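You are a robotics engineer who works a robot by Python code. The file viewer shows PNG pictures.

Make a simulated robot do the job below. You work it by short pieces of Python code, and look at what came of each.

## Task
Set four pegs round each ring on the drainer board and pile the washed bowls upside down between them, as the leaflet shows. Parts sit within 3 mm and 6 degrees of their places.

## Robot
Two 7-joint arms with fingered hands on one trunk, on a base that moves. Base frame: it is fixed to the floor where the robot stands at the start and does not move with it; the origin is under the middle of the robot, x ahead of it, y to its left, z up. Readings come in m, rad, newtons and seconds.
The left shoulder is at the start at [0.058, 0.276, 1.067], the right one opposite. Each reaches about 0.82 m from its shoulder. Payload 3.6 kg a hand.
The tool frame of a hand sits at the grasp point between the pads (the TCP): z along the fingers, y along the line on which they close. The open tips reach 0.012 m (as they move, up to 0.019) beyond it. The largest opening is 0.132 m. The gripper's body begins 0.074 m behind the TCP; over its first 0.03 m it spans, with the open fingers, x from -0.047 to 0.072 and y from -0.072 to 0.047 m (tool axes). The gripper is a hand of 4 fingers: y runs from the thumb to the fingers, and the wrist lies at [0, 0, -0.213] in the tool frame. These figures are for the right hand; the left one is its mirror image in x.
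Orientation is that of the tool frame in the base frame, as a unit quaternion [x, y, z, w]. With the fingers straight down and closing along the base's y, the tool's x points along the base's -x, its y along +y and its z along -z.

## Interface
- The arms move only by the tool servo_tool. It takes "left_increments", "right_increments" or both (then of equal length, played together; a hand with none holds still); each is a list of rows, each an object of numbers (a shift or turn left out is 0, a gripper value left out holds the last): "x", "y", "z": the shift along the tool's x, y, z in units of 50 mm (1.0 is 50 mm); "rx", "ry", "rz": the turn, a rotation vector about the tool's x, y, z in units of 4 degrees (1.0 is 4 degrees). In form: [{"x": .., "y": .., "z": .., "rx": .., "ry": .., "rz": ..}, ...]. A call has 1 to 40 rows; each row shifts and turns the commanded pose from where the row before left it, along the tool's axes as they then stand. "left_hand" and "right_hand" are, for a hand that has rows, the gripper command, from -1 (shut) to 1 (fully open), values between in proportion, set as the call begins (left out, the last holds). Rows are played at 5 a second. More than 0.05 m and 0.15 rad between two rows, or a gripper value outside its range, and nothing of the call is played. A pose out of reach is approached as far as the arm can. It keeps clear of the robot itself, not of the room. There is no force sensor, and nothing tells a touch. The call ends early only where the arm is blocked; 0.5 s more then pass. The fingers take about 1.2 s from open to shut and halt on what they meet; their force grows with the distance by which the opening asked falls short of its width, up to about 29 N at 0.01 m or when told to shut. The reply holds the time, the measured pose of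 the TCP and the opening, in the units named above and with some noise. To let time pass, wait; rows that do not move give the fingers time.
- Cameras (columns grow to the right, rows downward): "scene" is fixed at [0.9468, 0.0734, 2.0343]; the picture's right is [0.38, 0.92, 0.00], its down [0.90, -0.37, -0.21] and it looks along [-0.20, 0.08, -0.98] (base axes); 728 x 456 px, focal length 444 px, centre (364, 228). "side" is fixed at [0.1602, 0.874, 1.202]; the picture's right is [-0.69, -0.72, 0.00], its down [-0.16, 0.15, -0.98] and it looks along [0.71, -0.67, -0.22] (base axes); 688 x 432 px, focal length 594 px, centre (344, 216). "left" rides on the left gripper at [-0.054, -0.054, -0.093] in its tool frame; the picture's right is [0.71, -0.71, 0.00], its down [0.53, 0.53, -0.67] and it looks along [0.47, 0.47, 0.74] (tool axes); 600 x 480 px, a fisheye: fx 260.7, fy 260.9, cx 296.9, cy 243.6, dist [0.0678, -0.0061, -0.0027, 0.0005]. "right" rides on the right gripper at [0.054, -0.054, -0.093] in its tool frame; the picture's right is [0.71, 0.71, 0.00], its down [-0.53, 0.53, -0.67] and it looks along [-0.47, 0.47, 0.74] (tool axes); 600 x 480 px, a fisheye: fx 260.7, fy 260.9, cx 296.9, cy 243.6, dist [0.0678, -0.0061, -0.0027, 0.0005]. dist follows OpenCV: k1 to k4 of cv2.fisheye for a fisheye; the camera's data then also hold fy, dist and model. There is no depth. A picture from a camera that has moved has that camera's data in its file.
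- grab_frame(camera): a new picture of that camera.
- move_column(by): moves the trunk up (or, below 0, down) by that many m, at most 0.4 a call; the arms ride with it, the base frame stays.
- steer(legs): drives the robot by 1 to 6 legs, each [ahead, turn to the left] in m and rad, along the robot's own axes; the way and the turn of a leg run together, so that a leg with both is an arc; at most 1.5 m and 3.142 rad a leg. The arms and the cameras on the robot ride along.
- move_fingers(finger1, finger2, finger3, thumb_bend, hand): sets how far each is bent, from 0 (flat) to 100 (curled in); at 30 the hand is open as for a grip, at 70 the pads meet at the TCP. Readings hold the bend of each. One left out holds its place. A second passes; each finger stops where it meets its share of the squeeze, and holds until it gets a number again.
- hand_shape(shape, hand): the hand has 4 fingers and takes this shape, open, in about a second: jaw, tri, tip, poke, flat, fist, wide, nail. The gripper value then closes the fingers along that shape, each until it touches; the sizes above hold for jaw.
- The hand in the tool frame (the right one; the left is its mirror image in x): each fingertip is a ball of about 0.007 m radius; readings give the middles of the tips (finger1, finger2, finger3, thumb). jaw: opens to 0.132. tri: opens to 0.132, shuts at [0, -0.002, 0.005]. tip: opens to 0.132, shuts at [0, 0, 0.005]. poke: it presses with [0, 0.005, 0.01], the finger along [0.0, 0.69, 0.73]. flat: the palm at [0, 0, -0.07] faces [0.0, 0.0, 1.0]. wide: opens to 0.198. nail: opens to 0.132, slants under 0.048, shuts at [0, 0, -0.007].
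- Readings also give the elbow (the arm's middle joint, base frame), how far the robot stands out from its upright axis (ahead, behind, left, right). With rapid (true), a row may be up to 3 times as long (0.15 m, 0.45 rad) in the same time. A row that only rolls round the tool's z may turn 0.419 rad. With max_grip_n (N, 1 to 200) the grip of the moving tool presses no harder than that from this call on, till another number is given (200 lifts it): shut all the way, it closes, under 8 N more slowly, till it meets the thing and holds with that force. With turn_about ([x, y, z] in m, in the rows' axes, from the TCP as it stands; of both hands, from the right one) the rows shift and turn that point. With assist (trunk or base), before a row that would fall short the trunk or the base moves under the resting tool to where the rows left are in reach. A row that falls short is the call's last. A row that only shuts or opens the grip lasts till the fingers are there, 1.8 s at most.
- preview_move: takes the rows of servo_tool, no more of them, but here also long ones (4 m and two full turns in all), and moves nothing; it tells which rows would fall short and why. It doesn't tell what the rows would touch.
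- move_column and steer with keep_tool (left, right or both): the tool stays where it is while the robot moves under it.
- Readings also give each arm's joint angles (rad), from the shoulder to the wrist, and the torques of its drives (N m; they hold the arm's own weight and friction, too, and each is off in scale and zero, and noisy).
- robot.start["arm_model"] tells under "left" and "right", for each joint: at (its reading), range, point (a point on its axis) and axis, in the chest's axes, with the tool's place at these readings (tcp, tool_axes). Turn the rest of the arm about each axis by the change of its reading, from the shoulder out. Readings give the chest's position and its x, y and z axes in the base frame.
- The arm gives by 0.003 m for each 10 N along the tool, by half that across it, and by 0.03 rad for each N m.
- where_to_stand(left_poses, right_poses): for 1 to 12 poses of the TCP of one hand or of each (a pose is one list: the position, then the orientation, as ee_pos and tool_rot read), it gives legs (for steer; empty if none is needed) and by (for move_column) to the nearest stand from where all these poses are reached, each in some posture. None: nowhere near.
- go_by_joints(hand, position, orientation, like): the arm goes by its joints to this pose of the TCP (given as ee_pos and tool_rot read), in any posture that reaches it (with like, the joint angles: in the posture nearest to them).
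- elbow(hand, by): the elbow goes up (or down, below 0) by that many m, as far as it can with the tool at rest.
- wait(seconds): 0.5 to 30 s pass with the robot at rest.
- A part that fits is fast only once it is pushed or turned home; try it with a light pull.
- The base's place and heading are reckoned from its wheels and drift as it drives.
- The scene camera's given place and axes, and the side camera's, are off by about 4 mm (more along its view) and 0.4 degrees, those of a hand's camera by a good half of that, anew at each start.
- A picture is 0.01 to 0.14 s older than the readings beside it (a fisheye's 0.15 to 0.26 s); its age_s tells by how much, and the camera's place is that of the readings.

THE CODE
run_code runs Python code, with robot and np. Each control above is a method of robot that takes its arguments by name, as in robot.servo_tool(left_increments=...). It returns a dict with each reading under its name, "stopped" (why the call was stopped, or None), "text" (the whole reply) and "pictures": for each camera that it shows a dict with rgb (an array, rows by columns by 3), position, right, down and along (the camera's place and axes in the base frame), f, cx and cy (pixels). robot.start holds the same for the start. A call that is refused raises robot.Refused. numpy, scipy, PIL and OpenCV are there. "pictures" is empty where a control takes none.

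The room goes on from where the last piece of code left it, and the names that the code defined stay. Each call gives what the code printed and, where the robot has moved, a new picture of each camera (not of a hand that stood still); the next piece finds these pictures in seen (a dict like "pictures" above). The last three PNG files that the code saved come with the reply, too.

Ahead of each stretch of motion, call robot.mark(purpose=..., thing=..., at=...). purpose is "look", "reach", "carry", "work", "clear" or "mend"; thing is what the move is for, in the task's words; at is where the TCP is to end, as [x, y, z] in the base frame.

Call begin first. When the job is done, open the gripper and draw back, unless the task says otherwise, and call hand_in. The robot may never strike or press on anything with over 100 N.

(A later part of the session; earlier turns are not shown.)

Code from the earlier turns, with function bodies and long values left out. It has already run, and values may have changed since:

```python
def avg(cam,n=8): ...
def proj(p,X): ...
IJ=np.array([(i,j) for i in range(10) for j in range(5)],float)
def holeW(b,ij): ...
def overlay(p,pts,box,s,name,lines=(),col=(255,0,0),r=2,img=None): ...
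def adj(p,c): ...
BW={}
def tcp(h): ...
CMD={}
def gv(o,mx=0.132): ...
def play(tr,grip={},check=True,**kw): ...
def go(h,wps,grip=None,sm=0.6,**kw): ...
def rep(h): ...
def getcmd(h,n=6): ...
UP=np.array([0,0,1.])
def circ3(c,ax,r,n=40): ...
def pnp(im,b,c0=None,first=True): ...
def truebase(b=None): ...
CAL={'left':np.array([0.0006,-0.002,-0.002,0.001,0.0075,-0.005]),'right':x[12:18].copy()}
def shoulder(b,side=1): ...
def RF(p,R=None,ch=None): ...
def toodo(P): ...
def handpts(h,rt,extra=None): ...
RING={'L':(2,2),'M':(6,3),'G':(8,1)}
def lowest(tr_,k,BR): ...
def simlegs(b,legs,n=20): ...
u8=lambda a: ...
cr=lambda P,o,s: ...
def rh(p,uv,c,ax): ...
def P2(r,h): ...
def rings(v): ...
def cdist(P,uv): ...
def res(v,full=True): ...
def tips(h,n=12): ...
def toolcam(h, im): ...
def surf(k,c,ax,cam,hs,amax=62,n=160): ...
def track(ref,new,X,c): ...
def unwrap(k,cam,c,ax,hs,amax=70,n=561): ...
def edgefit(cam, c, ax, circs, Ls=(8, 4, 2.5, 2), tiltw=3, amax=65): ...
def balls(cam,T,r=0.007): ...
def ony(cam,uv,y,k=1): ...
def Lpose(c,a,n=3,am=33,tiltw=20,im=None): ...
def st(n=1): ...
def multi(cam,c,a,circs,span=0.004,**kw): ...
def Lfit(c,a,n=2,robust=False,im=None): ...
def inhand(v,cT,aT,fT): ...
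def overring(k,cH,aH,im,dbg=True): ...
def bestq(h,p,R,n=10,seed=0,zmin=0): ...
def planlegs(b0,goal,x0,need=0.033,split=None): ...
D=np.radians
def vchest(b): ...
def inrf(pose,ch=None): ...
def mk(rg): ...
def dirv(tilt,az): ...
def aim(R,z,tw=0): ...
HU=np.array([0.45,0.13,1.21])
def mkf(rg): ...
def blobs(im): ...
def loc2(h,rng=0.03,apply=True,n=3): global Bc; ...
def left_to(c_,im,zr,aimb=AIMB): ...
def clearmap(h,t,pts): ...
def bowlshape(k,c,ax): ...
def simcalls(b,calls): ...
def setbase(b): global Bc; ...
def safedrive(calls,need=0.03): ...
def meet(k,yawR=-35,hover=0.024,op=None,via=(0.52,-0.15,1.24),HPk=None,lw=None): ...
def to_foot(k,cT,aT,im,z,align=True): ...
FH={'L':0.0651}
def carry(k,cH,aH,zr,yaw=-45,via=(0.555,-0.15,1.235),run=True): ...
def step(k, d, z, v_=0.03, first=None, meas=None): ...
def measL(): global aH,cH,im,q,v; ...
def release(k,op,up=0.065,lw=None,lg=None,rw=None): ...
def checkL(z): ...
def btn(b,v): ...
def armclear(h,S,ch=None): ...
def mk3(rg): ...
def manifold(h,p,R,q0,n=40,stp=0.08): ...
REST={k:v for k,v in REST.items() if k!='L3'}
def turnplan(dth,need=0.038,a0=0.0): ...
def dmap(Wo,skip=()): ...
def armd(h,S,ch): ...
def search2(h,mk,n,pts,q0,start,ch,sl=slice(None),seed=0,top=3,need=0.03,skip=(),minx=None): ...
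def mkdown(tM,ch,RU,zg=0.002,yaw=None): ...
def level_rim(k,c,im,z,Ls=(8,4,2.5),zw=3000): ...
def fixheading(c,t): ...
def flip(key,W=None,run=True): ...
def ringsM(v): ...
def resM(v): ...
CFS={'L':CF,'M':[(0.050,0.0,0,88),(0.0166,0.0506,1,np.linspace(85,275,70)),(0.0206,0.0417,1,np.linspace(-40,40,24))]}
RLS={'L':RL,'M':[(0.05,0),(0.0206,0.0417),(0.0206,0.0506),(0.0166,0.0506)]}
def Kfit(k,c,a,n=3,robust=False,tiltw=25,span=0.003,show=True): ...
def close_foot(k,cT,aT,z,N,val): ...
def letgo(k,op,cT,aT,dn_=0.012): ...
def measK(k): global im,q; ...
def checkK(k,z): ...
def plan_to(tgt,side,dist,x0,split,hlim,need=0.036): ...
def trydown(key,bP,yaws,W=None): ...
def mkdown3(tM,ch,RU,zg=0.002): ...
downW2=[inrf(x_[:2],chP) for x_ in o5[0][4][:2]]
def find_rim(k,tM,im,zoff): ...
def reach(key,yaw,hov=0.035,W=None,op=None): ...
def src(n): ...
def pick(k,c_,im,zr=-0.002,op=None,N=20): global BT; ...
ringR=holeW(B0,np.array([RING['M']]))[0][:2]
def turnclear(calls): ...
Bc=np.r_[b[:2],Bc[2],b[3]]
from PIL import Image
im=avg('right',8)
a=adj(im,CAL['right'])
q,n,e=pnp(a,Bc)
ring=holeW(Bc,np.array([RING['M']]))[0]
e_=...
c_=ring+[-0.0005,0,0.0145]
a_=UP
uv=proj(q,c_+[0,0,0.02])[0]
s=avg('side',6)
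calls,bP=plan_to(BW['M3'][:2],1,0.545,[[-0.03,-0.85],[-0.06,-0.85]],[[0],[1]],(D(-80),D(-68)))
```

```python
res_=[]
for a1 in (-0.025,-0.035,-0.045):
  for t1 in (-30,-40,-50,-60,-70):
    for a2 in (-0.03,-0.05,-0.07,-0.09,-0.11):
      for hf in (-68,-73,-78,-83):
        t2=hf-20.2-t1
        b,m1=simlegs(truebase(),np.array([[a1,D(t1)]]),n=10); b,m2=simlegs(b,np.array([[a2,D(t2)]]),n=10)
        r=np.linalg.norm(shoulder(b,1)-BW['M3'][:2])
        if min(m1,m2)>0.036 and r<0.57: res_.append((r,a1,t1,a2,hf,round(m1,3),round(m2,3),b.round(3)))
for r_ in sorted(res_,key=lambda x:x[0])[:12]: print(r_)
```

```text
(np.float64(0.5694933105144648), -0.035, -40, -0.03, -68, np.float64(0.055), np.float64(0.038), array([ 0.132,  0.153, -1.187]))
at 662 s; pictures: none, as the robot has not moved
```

```python
calls=[[[-0.03,D(-42)]],[[-0.038,D(-49)]]]
bP=simcalls(truebase(),calls); print(np.linalg.norm(shoulder(bP,1)-BW['M3'][:2]))
trydown('M3',bP,[120],W=downW2); m=turnclear(calls)
_,m1=simlegs(truebase(),np.array(calls[0])); _,m2=simlegs(simlegs(truebase(),np.array(calls[0]))[0],np.array(calls[1]))
if min(m1,m2)>0.0345:
    robot.mark(purpose='reach',thing='medium bowl',at=[float(x) for x in toodo(BW['M3'][:3])])
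    safedrive(calls); setbase(truebase()+[0,0,0.018]); print(truebase())
    for h in('left','right'): CMD[h]=getcmd(h)
```

```text
[[-0.03, -42.0]] -> [0.124 0.12 ] -21.8 min clear 0.047
[[-0.038, -49.0]] -> [0.135 0.159] -70.8 min clear 0.034
0.5672208202144343
in robot frame [-0.1194  0.8318  0.908 ]
left margin 0.36 step 0.12 err 0.000 [-0.58  1.72 -1.39  0.81  0.45  1.   -0.2 ] elbow min z 1.00
  yaw 120 rows 37 arm 0.070 hand 0.059
left arm, right arm, left hand, right hand clear [0.073 0.223 0.114 0.056]
at 662 s; pictures: none, as the robot has not moved
```

```python
calls=[[[-0.035,D(-40)]],[[-0.033,D(-49.5)]]]
bP=simcalls(truebase(),calls); print(np.linalg.norm(shoulder(bP,1)-BW['M3'][:2]))
_,m1=simlegs(truebase(),np.array(calls[0])); _,m2=simlegs(simlegs(truebase(),np.array(calls[0]))[0],np.array(calls[1]))
if min(m1,m2)>0.036:
    robot.mark(purpose='reach',thing='medium bowl',at=[float(x) for x in toodo(BW['M3'][:3])])
    safedrive(calls); setbase(truebase()+[0,0,0.018]); print(truebase())
    for h in('left','right'): CMD[h]=getcmd(h)
    trydown('M3',truebase(),[120,131],W=downW2)
```

```text
[[-0.035, -40.0]] -> [0.117 0.118] -19.8 min clear 0.048
[[-0.033, -49.5]] -> [0.131 0.154] -69.3 min clear 0.039
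0.5707362764459877
expected [ 0.117   0.1179 -0.3454] min clearance 0.048 odometry [ 0.1137  0.1165 -0.3579]
expected [ 0.1286  0.1528 -1.2219] min clearance 0.042 odometry [ 0.1283  0.1454 -1.2389]
[ 0.1283  0.1454 -1.2209]
in robot frame [-0.1178  0.8446  0.908 ]
left margin 0.38 step 0.12 err 0.000 [-0.55  1.65 -1.38  0.66  0.39  1.07 -0.13] elbow min z 1.00
  yaw 120 rows 37 arm 0.071 hand 0.059
left margin 0.36 step 0.12 err 0.000 [-0.56  1.65 -1.36  0.66  0.38  1.07  0.06] elbow min z 1.00
  yaw 131 rows 37 arm 0.071 hand 0.059
at 668 s; pictures: scene, right, left, side
```

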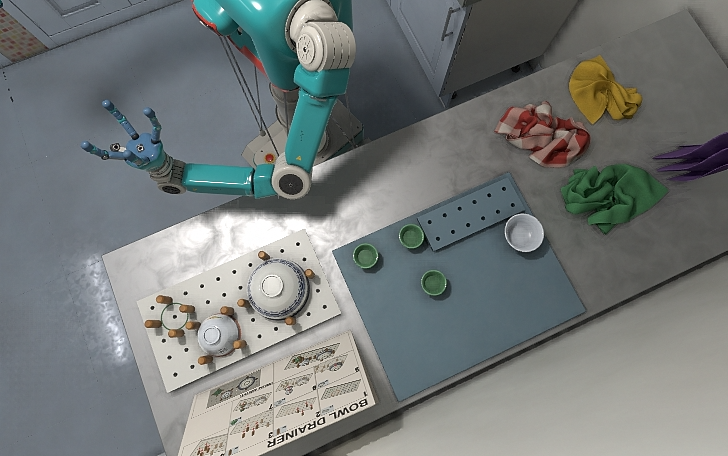

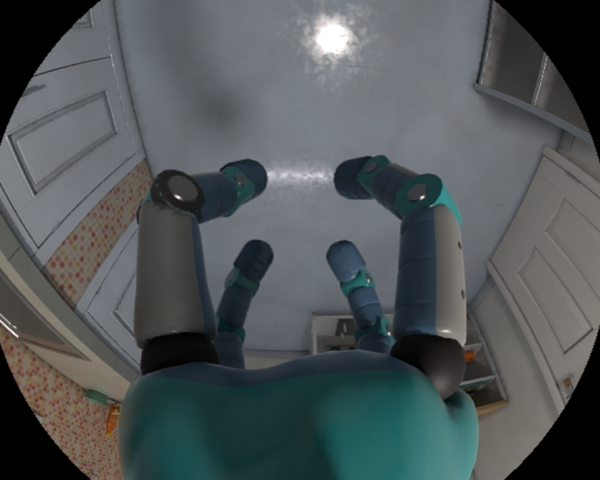

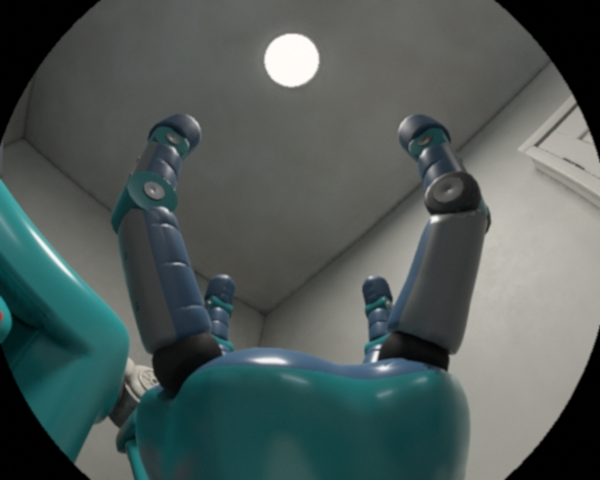

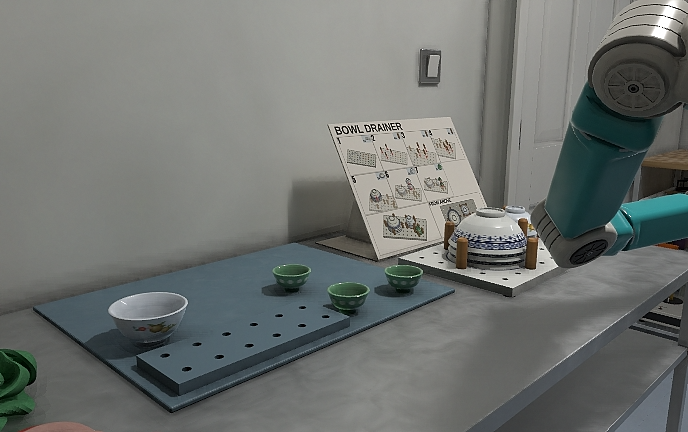

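```python
im,c_,tM=reach('M3',120,W=downW2)
s=avg('scene',4); Image.fromarray(np.clip(s['rgb'][240:390,130:340],0,255).astype(np.uint8)).resize((1260,900),Image.BICUBIC).save('s.png')
```

```text
left margin 0.38 step 0.12 err 0.000 [-0.55  1.65 -1.38  0.66  0.39  1.07 -0.13] elbow min z 1.00
rows 37 arm 0.071 hand 0.059
left tcp [0.8926 0.5125 0.9435] err mm [-2.2  2.   0.5] rot err deg [-0.1   0.16  0.05] open 0.1194 t 676.8
[-0.569, 1.751, -1.475, 0.738, 0.513, 1.114, -0.188]
rim [0.8939 0.5074 0.9074] in tool [ 5.1  1.3 36.1] 114 0.14
map error [-0.9 -3.1 -0.6]
at 677 s; pictures: scene, left, side, r.png, s.png
```

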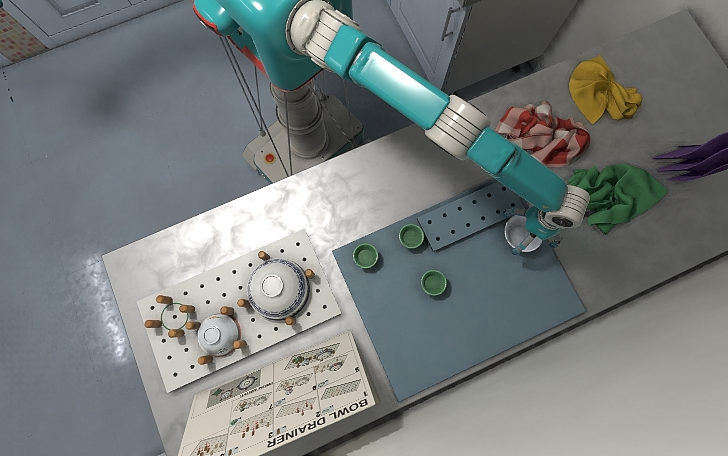

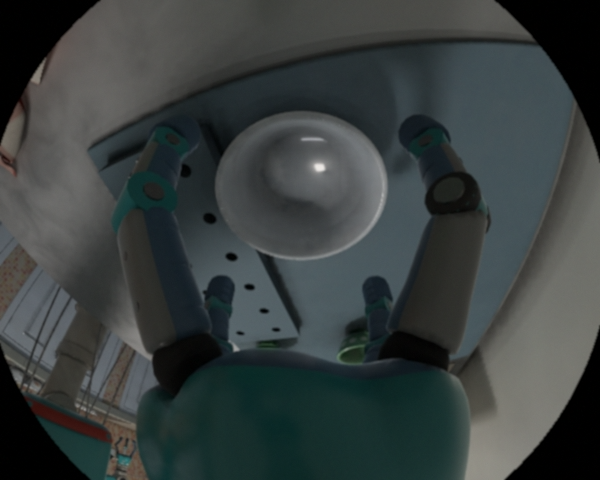

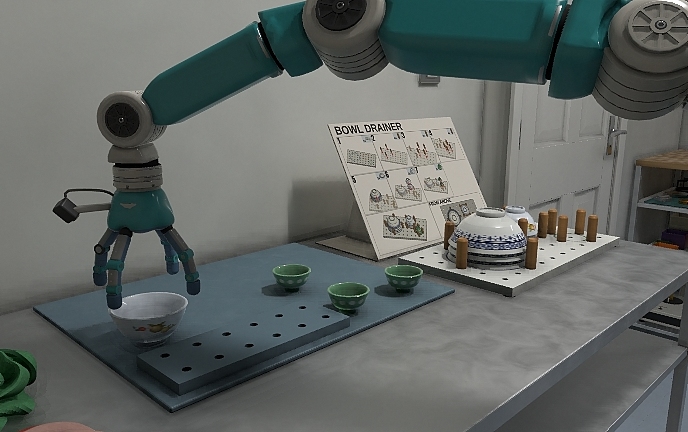

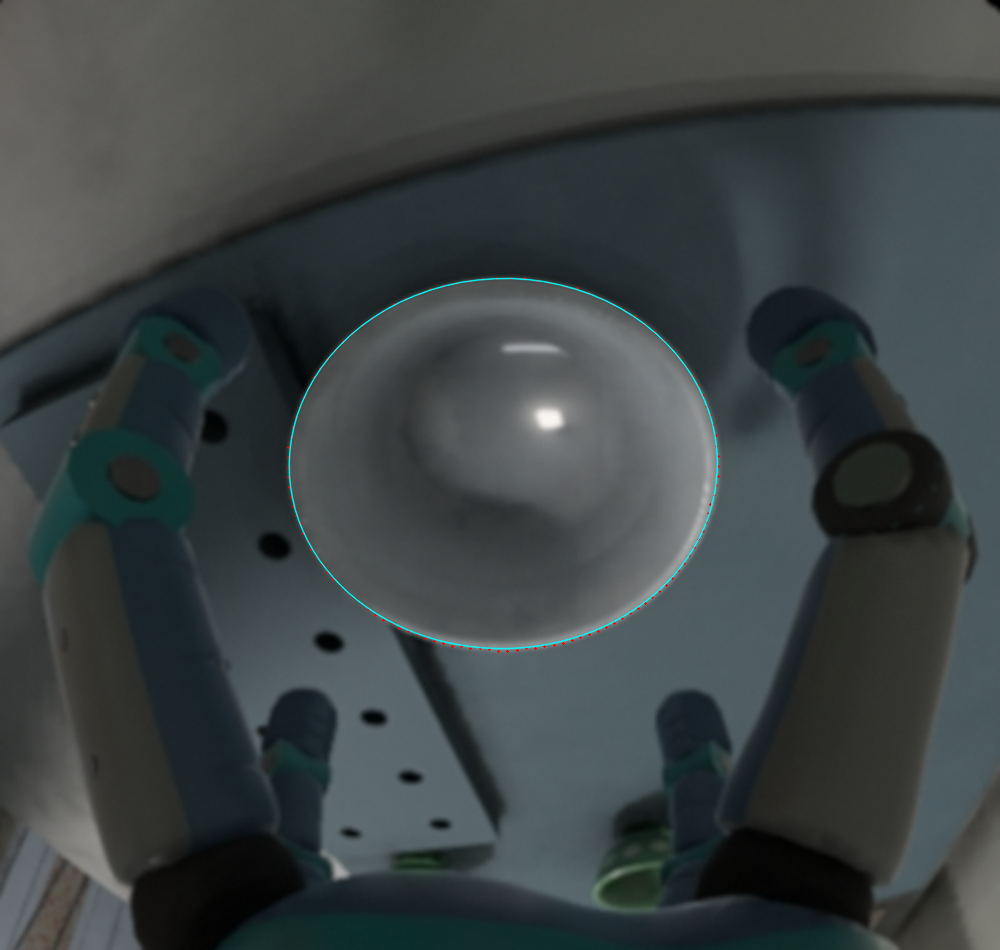

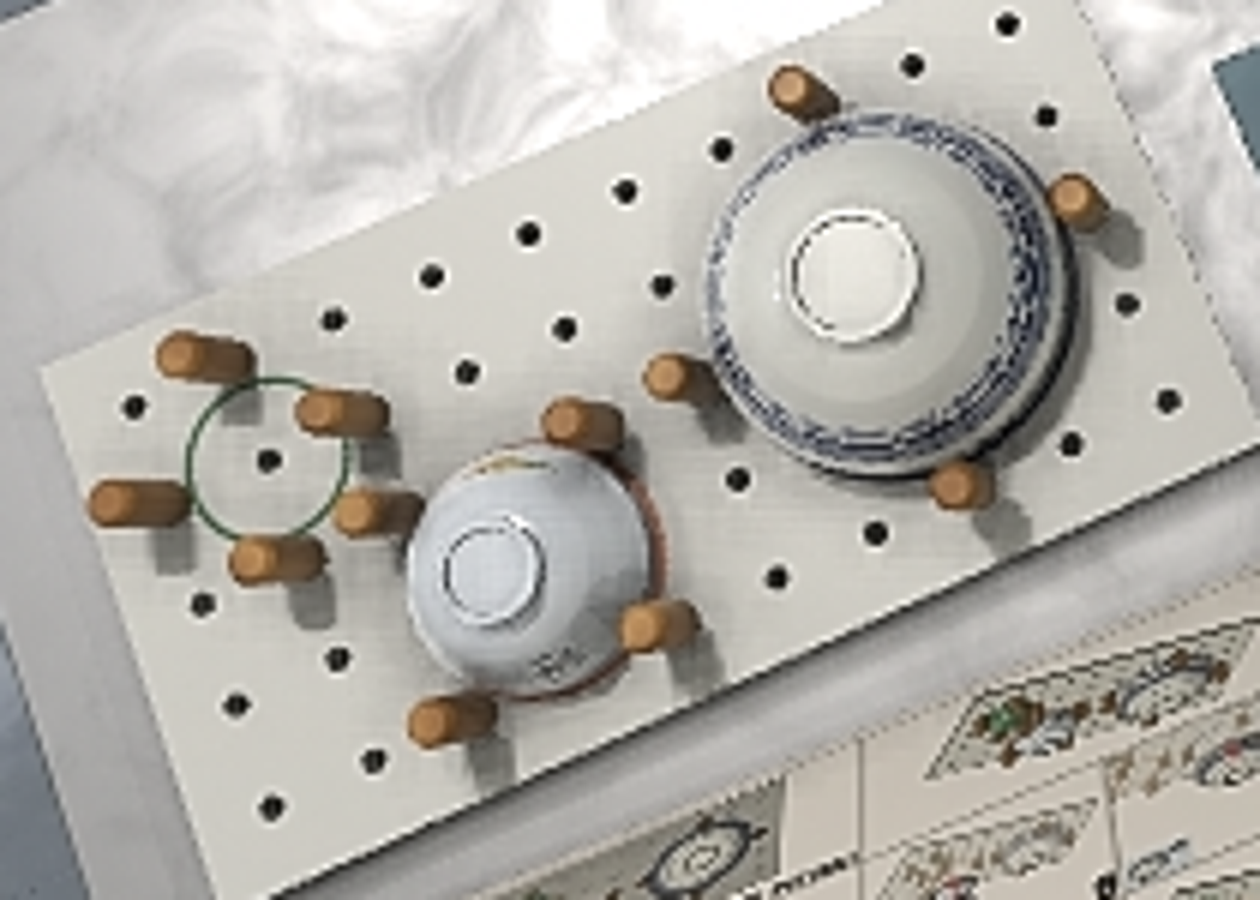

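```python
fixheading(c_,tM)
pick('M',c_,im,N=22)
flip('M3',W=downW2,run=False)
```

```text
base [ 0.1297  0.1481 -1.2181]
left tcp [0.893  0.5095 0.9048] err mm [-4.   1.6  0.5] rot err deg [-0.08  0.13  0.17] open 0.1155 t 678.5
rim [0.8925 0.5065 0.9061] in tool [ 2.4  1.9 -1.2] 87 0.29
left tcp [0.8951 0.5084 0.9061] err mm [-1.8  0.6  1.7] rot err deg [-0.12  0.1   0.11] open 0.0872 t 681.1
[[-49.5, 0.7, 5.4], [-0.2, 49.4, 5.3], [48.0, -0.1, 4.7], [0.1, -51.9, 4.9]]
rim [0.8935 0.5055 0.9075] in tool [ 1.7  2.9 -1.4] axis deg [ 0.6 -0.3] R 0.0500 65 0.29
left tcp [0.8953 0.5096 0.9192] err mm [-1.7  1.8  0.8] rot err deg [-0.08  0.25  0.21] open 0.0872 t 683.7
rim [0.8946 0.5073 0.9217] in tool [ 1.7  1.8 -2.5] axis deg [1.7 0.3] R 0.0500 73 0.31
[[-49.5, 0.7, 5.4], [-0.2, 49.4, 5.3], [48.0, -0.1, 4.7], [0.1, -51.9, 4.9]]
left margin 0.37 step 0.14 err 0.000 [ 0.62  0.36 -0.68  1.44  0.53  1.35 -0.52] elbow min z 0.99
rows 38 arm 0.069 hand 0.087 min x before it is past 125 deg 0.61
at 684 s; pictures: scene, left, side, r.png
```

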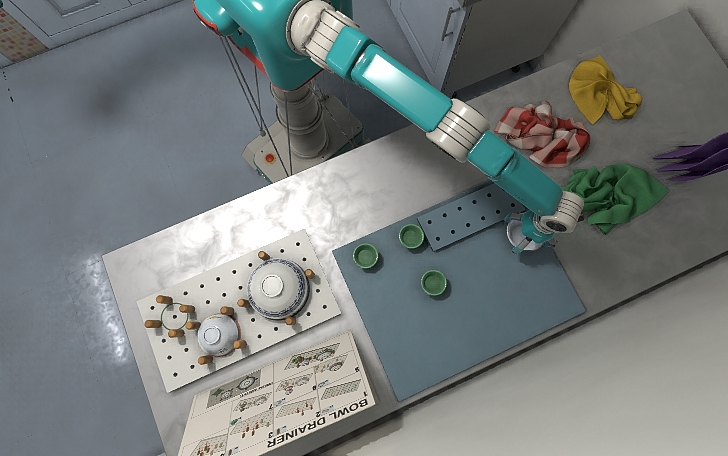

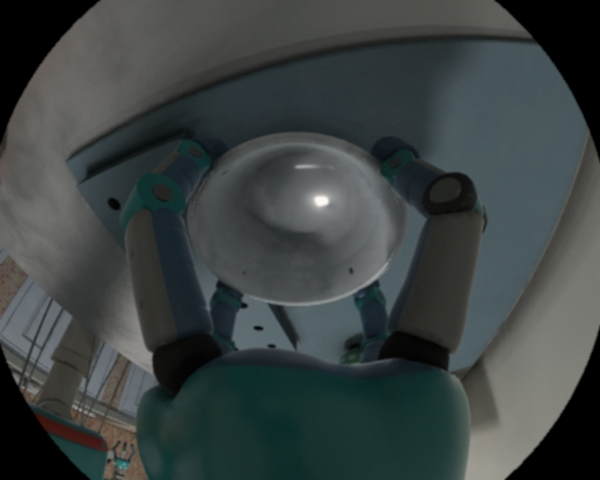

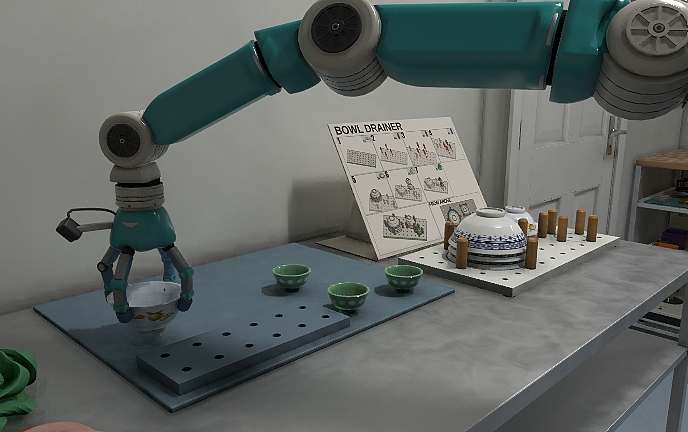

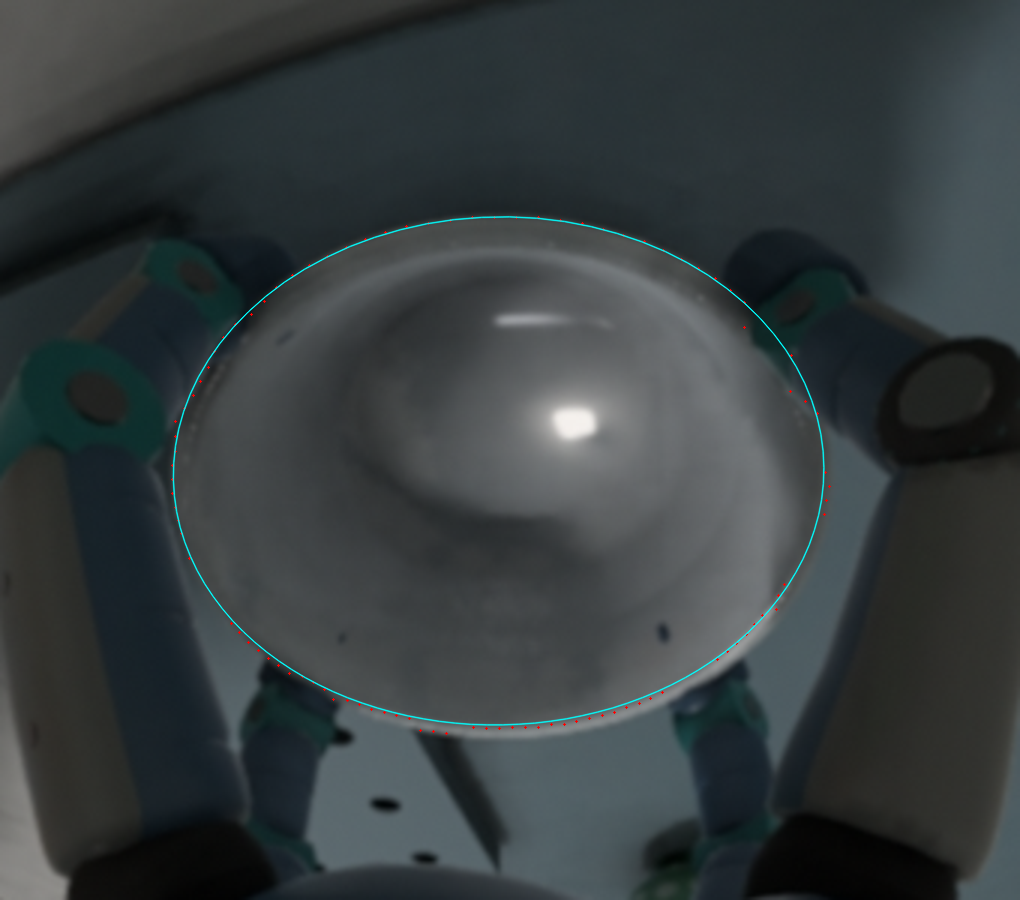

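```python
flip('M3',W=downW2)
calls,b=plan_to(ringR,-1,0.568,[[0.0,0.8],[0.02,0.8]],[[0],[1]],(D(20),D(30)),need=0.039)
m=turnclear(calls)
```

```text
left margin 0.37 step 0.14 err 0.000 [ 0.62  0.36 -0.68  1.44  0.53  1.35 -0.52] elbow min z 0.99
rows 38 arm 0.069 hand 0.087 min x before it is past 125 deg 0.61
left tcp [ 0.3824 -0.2437  1.2092] err mm [-1.3 -0.1 -0.8] rot err deg [-0.14  0.07  0.25] open 0.0863 t 692.6
[0.614, 0.354, -0.681, 1.445, 0.524, 1.34, -0.522] [[-49.2, 0.2, 4.8], [0.2, 48.9, 4.7], [48.0, -0.1, 4.7], [-0.4, -51.0, 5.7]]
rim [ 0.3844 -0.242   1.2049] in tool [ 1.4  1.4 -4.7] axis deg [0.4 1.2] R 0.0500 83 0.22
[[0.007, 44.9]] -> [0.118 0.108] -24.9 min clear 0.039
[[0.01, 44.8]] -> [0.141 0.073] 20.0 min clear 0.041
reach 0.568
left arm, right arm, left hand, right hand clear [0.068 0.212 0.113 0.057]
at 693 s; pictures: scene, left, side
```

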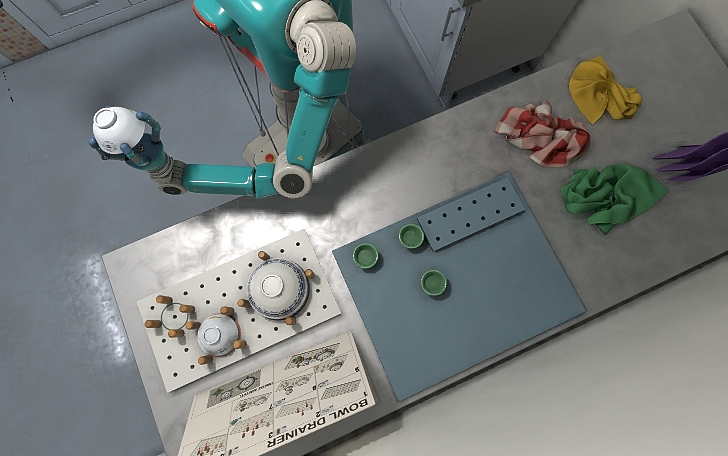

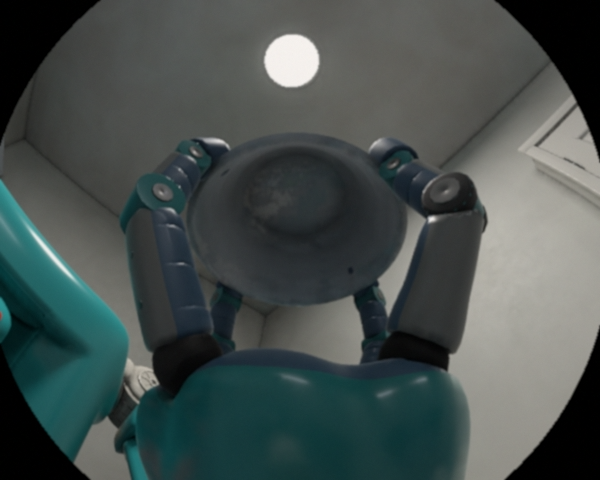

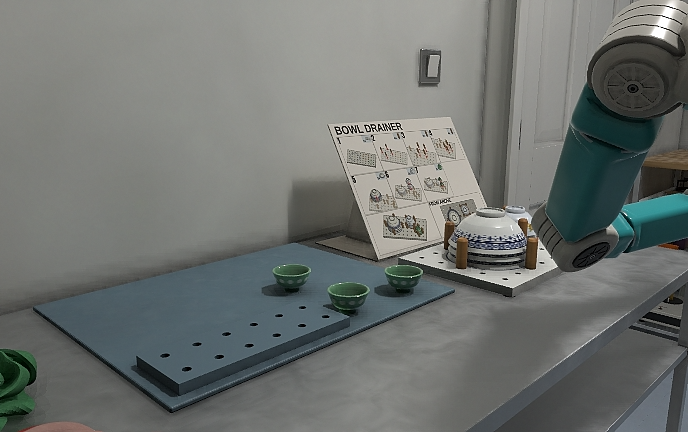

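```python
robot.mark(purpose='carry',thing='medium bowl to the red ring',at=[float(x) for x in RF(HU,ch=vchest(b))[0]])
safedrive(calls)
tb=truebase(); setbase(tb+[0,0,-0.024]); im,b=loc2('right')
for h in('left','right'): CMD[h]=getcmd(h)
print(np.linalg.norm(shoulder(truebase(b),-1)-ringR))
overlay(im,proj(im,holeW(b,IJ)),(60,0,540,260),2.5,'r.png',r=2)
```

```text
expected [ 0.1184  0.1084 -0.4338] min clearance 0.039 odometry [ 0.1218  0.1115 -0.4297]
expected [0.1447 0.0763 0.3529] min clearance 0.037 odometry [0.1401 0.0768 0.3567]
right holes 13 1.14 [ 0.6681 -0.0179  0.8702  0.011 ] was [ 0.6651 -0.0217  0.8674  0.0073] base [0.1375 0.0748 0.329 ]
base [0.1401 0.0768] 19.1 clearance 0.044
0.5765674382276755
at 699 s; pictures: scene, right, left, side, r.png
```

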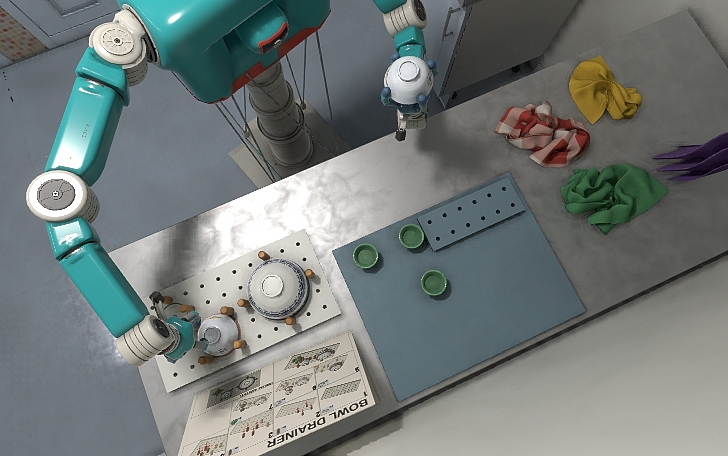

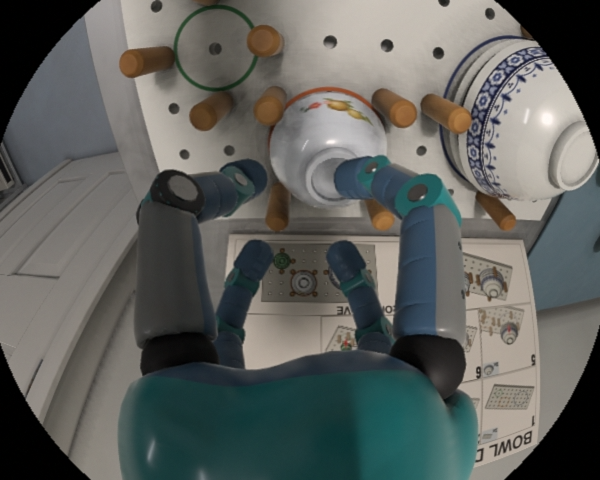

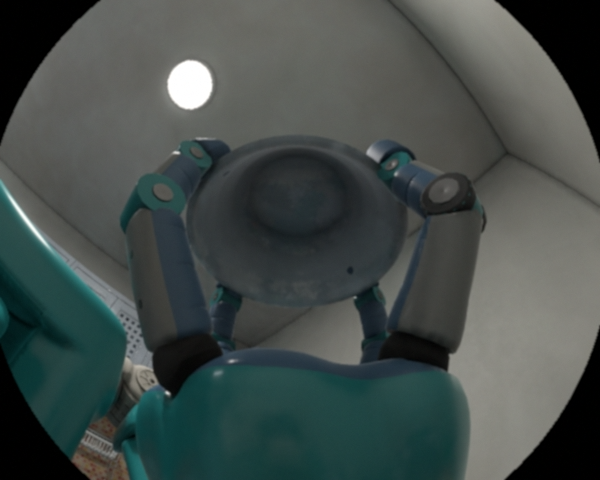

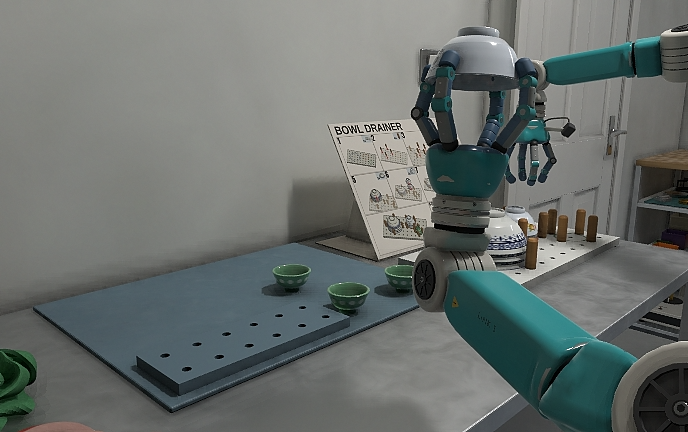

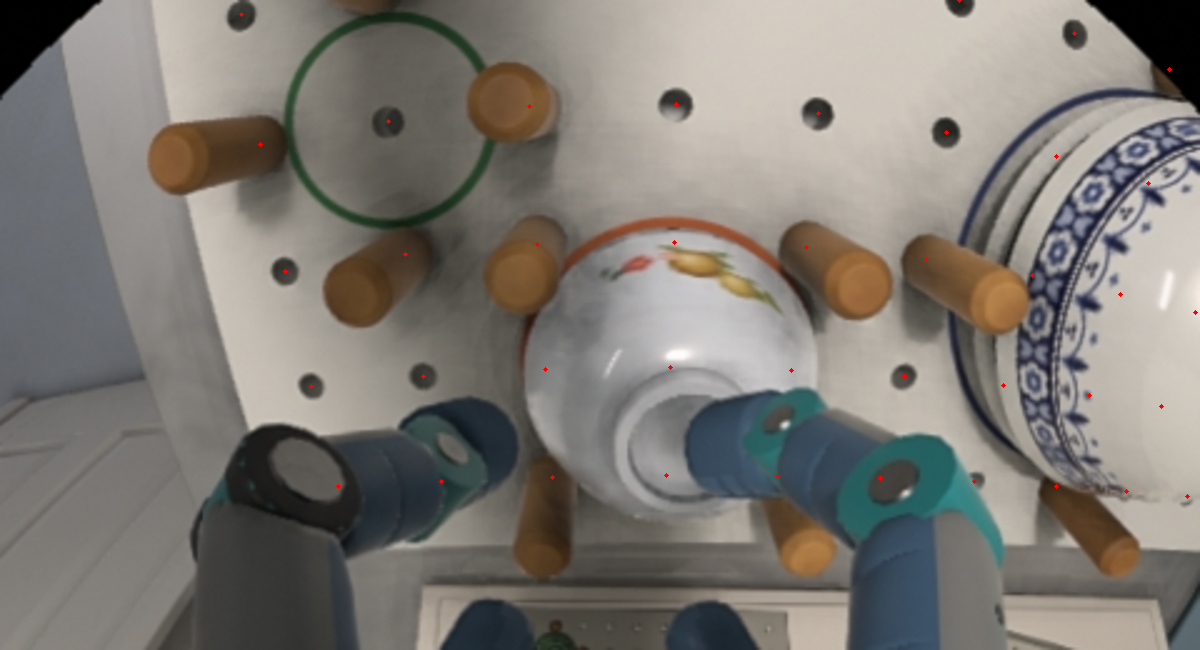

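```python
Bc=np.r_[b[:2],Bc[2],b[3]]
BT=dict(c=np.array([0.0005,0.0015,-0.003]),ax=np.array([0,0,1.]))
tl,tr,f=meet('M',via=(0.52,-0.17,1.22)); print(len(tl),len(tr)); clearmap('right',tr,handpts('right',0.04))
assert dmap(np.concatenate([p+handpts('right',0.04)@R.T for p,R in tr])).min()>0.03
robot.mark(purpose='reach',thing='medium bowl, by its foot',at=[float(x) for x in f])
play({'left':tl,'right':tr},{'right':gv(0.054)}); rep('left'); rep('right')
pl,Rl=tcp('left'); pr,Rr=tcp('right'); c=Rr.T@(pl+Rl@BT['c']-pr); a=Rr.T@Rl[:,2]; print((c*1e3).round(1),a)
cT,aT,im,cam=Kfit('M',c,a,robust=True)
```

```text
left margin 0.46 step 0.07 err 0.000 [ 0.76  0.1  -0.75  0.99  0.46  1.55 -0.53] elbow min z 0.99
right margin 0.34 step 0.11 err 0.000 [ 1.99  0.41 -1.29  1.04  2.02 -1.62  0.46] elbow min z 1.26
[0.593 0.571 0.528 0.481 0.433 0.385 0.34  0.294 0.251 0.215 0.182 0.152 0.125 0.099 0.073 0.051 0.04  0.039 0.037 0.036 0.033 0.033]
10 22
{'pileM': 0.058}
left tcp [0.5686 0.2634 1.1641] err mm [-1.3  1.7 -0.9] rot err deg [0.13 0.07 0.11] open 0.085 t 704.4
right tcp [0.5734 0.2467 1.2375] err mm [ 1.1 -3.4  1.1] rot err deg [-0.03  0.21 -0.07] open 0.0522 t 704.4
[ 4.4  2.7 78.3] [ 0.0001 -0.0032 -1.    ]
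rim [ 3.1  1.5 79.1] foot [ 3.2  1.1 28.5] [ 0.1 -0.4] 164 0.17 tips [[32.6, 0.4, 6.8], [-0.6, 33.7, 5.6], [-33.4, 0.5, 6.2], [-0.5, -34.4, 5.6]] 704.4
at 704 s; pictures: scene, right, left, side, r.png
```

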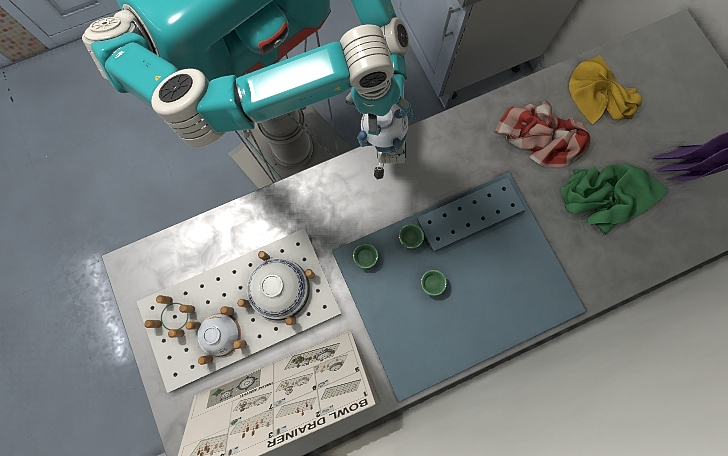

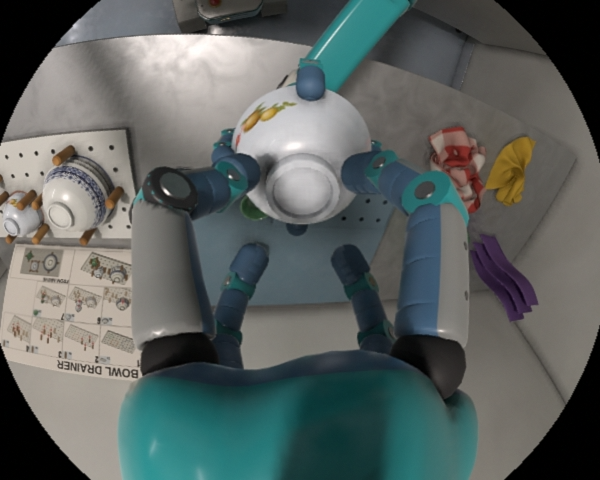

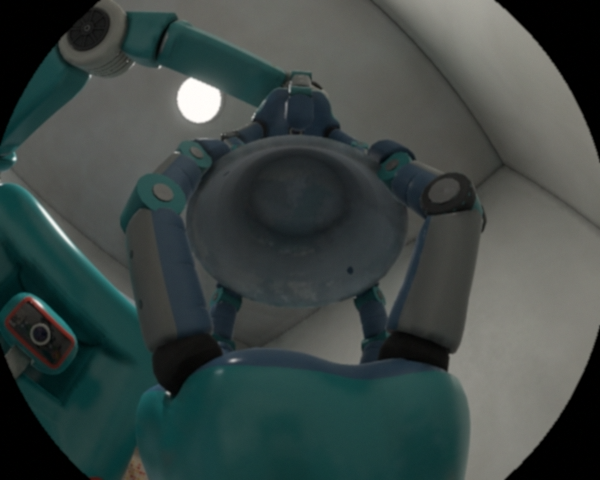

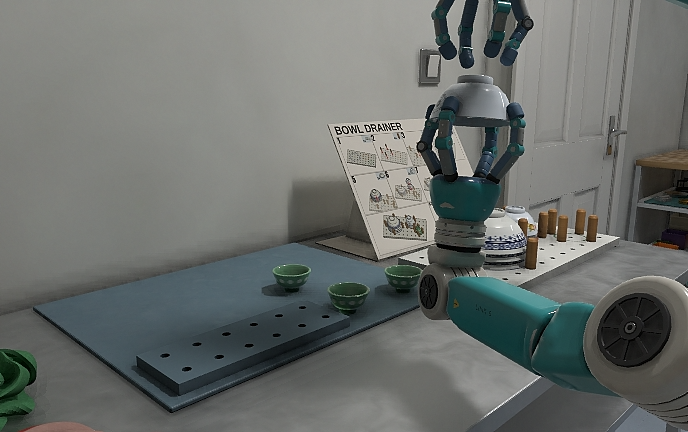

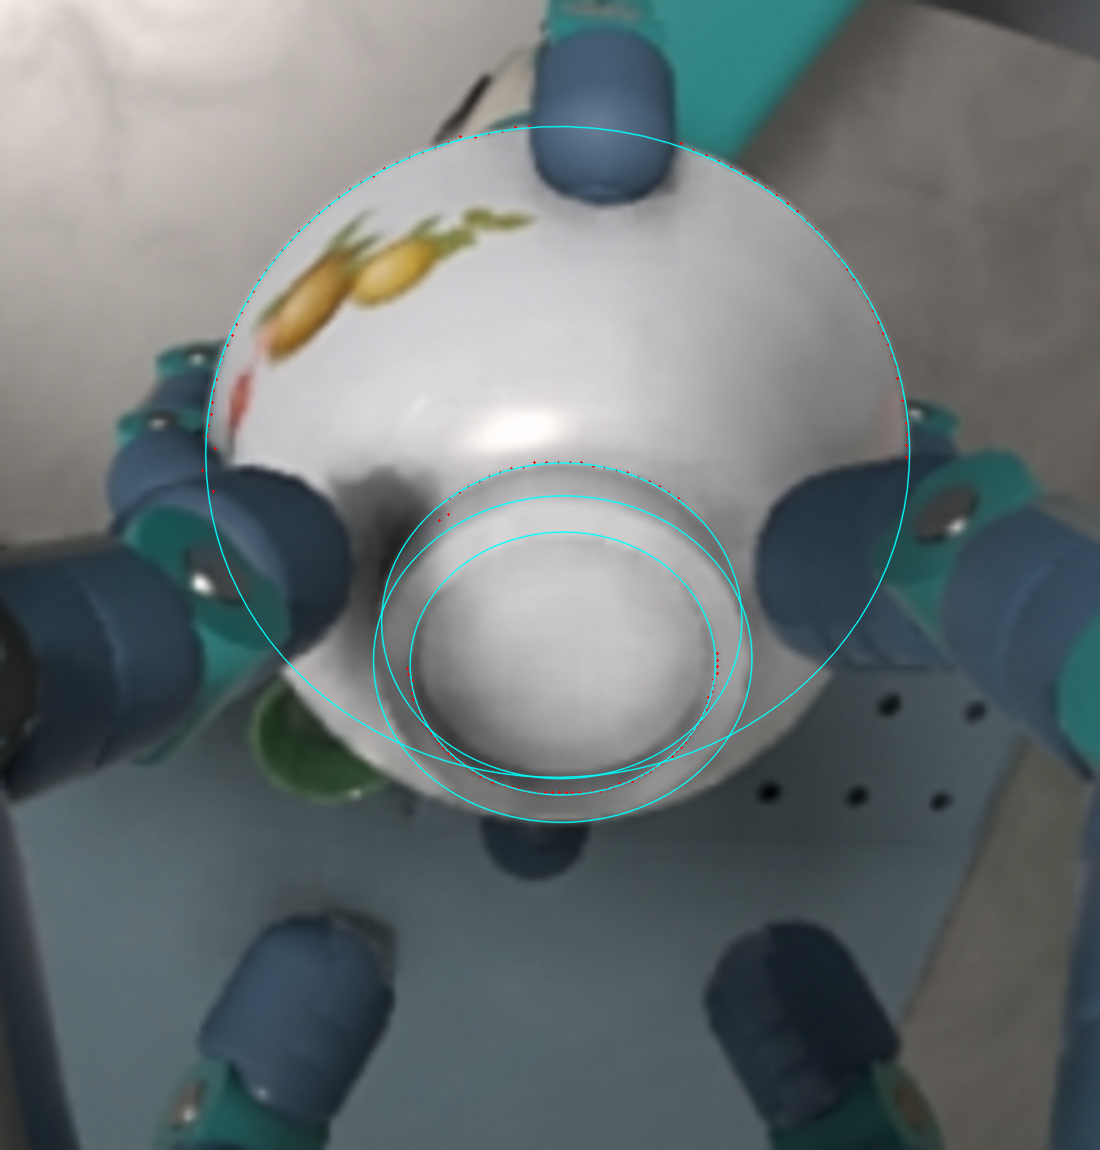

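```python
p,R,cw,aw=to_foot('M',cT,aT,im,0.002,align=False)
go('right',[(p,R,0.04)],grip=gv(0.049),check=False)
pr,Rr=tcp('right'); cT,aT,im,cam=Kfit('M',Rr.T@(cw-pr),Rr.T@aw)
ft=cT+aT*FH['M']
if np.hypot(ft[0]-0.0015,ft[1])<0.004 and -0.001<ft[2]<0.005:
    cT,aT,im,cam=close_foot('M',cT,aT,0.0009,22,gv(0.014))
```

```text
right tcp [0.5701 0.2533 1.2123] err mm [ 0.  -3.   1.7] rot err deg [-0.04  0.35 -0.04] open 0.0479 t 706.3
rim [ 1.2  0.9 52.6] foot [1.3 0.7 2. ] [ 0.  -0.3] 160 0.17 tips [[31.5, -0.1, 5.2], [-0.3, 31.4, 4.5], [-31.9, -0.2, 4.6], [0.0, -31.1, 4.3]] 706.3
right tcp [0.5709 0.2534 1.2103] err mm [ 0.9 -3.   0.8] rot err deg [-0.08  0.21 -0.23] open 0.0348 t 708.0
rim [ 1.6  0.8 51.4] foot [1.5 0.7 0.8] [-0.2 -0.1] 153 0.16 tips [[22.8, -0.1, 5.5], [-0.1, 26.1, 4.5], [-25.3, -0.3, 5.4], [-0.5, -23.2, 4.8]] 708.0
at 708 s; pictures: scene, right, side, r.png
```

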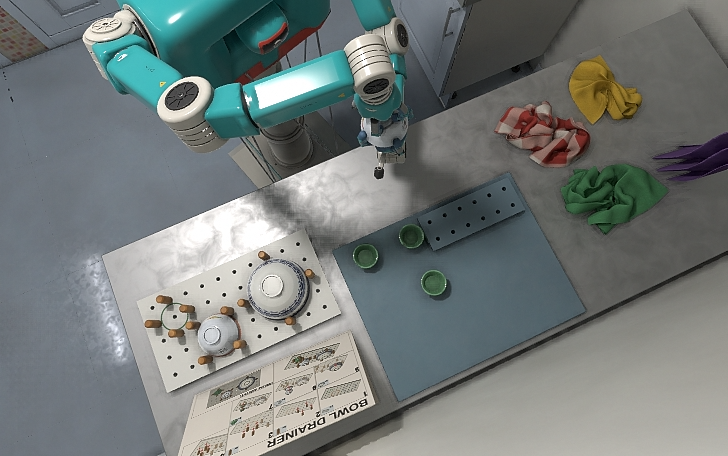

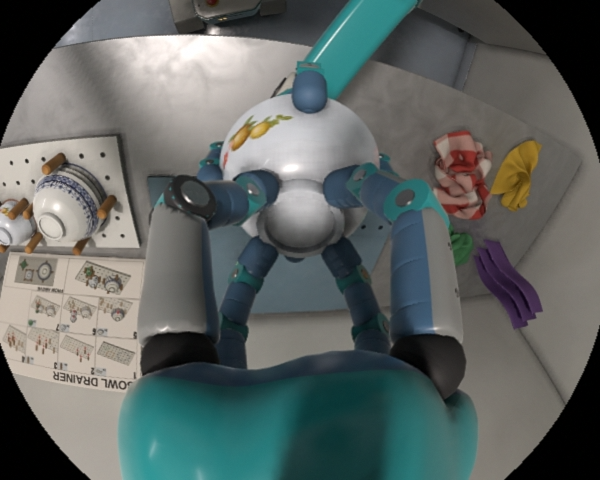

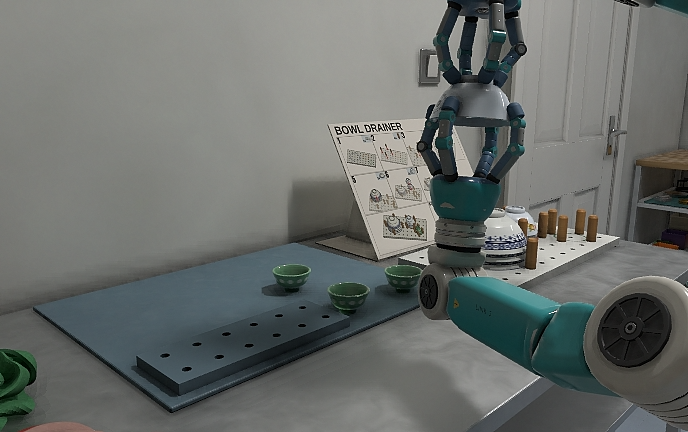

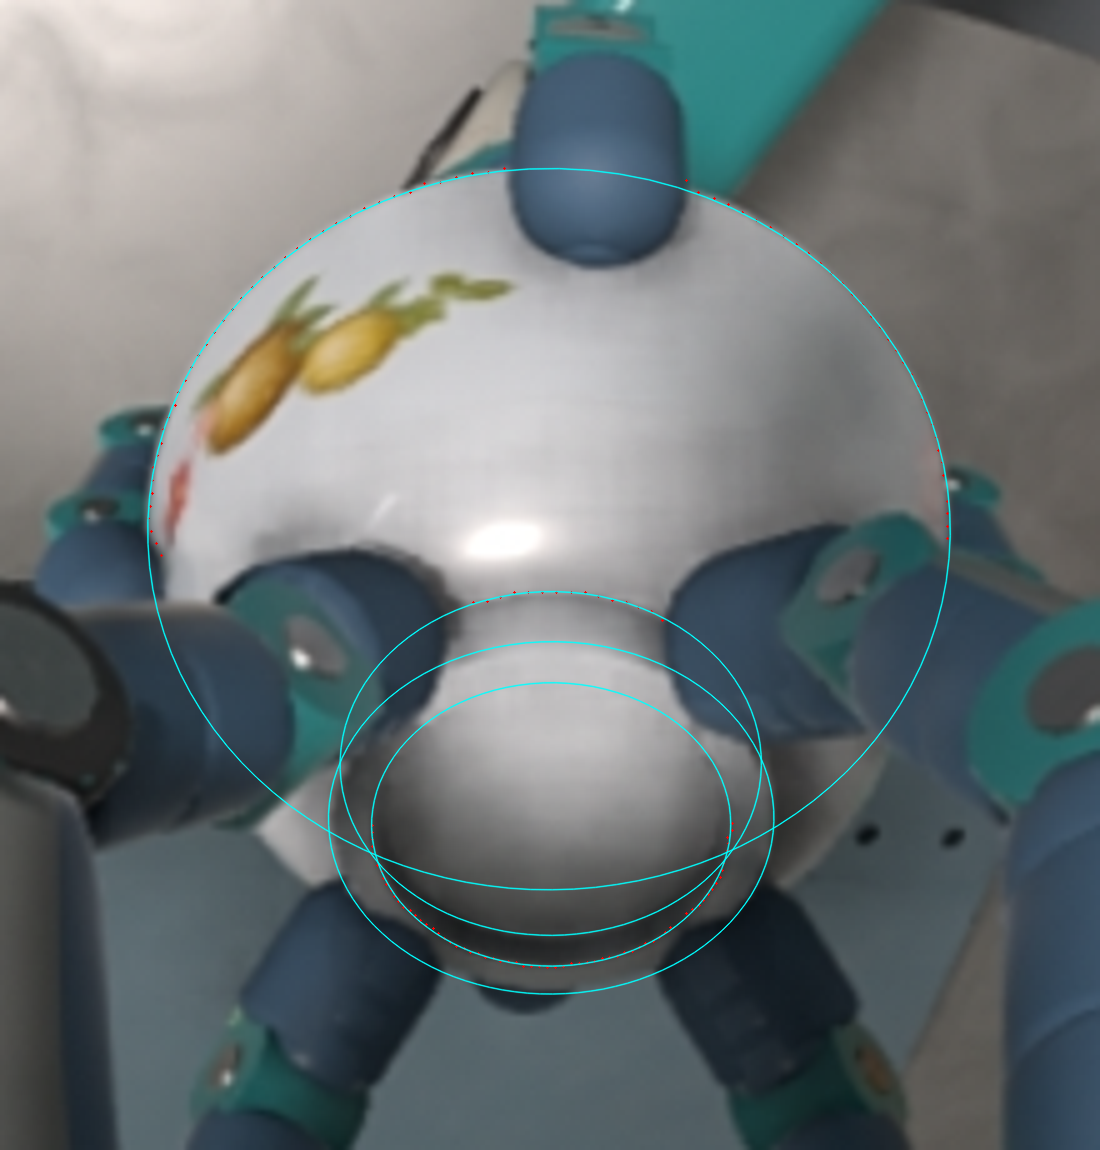

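```python
cH,aH,im,cam=letgo('M',0.12,cT,aT)
loc2('right',rng=0.02)
carry('M',cH,aH,0.947,yaw=-45,via=(0.55,-0.13,1.225),run=False)
```

```text
0.1208
rim [ 1.7  0.6 51.6] foot [1.5 0.6 1. ] [-0.2  0.1] 162 0.15 tips [[22.8, -0.1, 5.5], [0.4, 24.7, 5.4], [-25.3, -0.3, 5.4], [-0.5, -23.2, 4.8]] 711.5
right holes 12 0.12 [ 0.6679 -0.0195  0.8686  0.0092] was [ 0.6681 -0.0179  0.8674  0.011 ] base [0.1375 0.0756 0.3308]
base [0.1375 0.0756] 19.0 clearance 0.047
right margin 0.24 step 0.08 err 0.000 [ 1.33  1.2  -1.48  0.91  1.81 -1.39 -0.52] elbow min z 1.25
gap to left [0.022 0.022 0.023 0.028 0.032 0.03  0.031 0.033 0.037 0.048 0.068 0.089 0.106 0.125 0.145 0.167 0.19  0.213 0.237 0.26 ]
{'pileM': 0.028, 'pegs': 0.036}
at 712 s; pictures: scene, left, side, r.png
```

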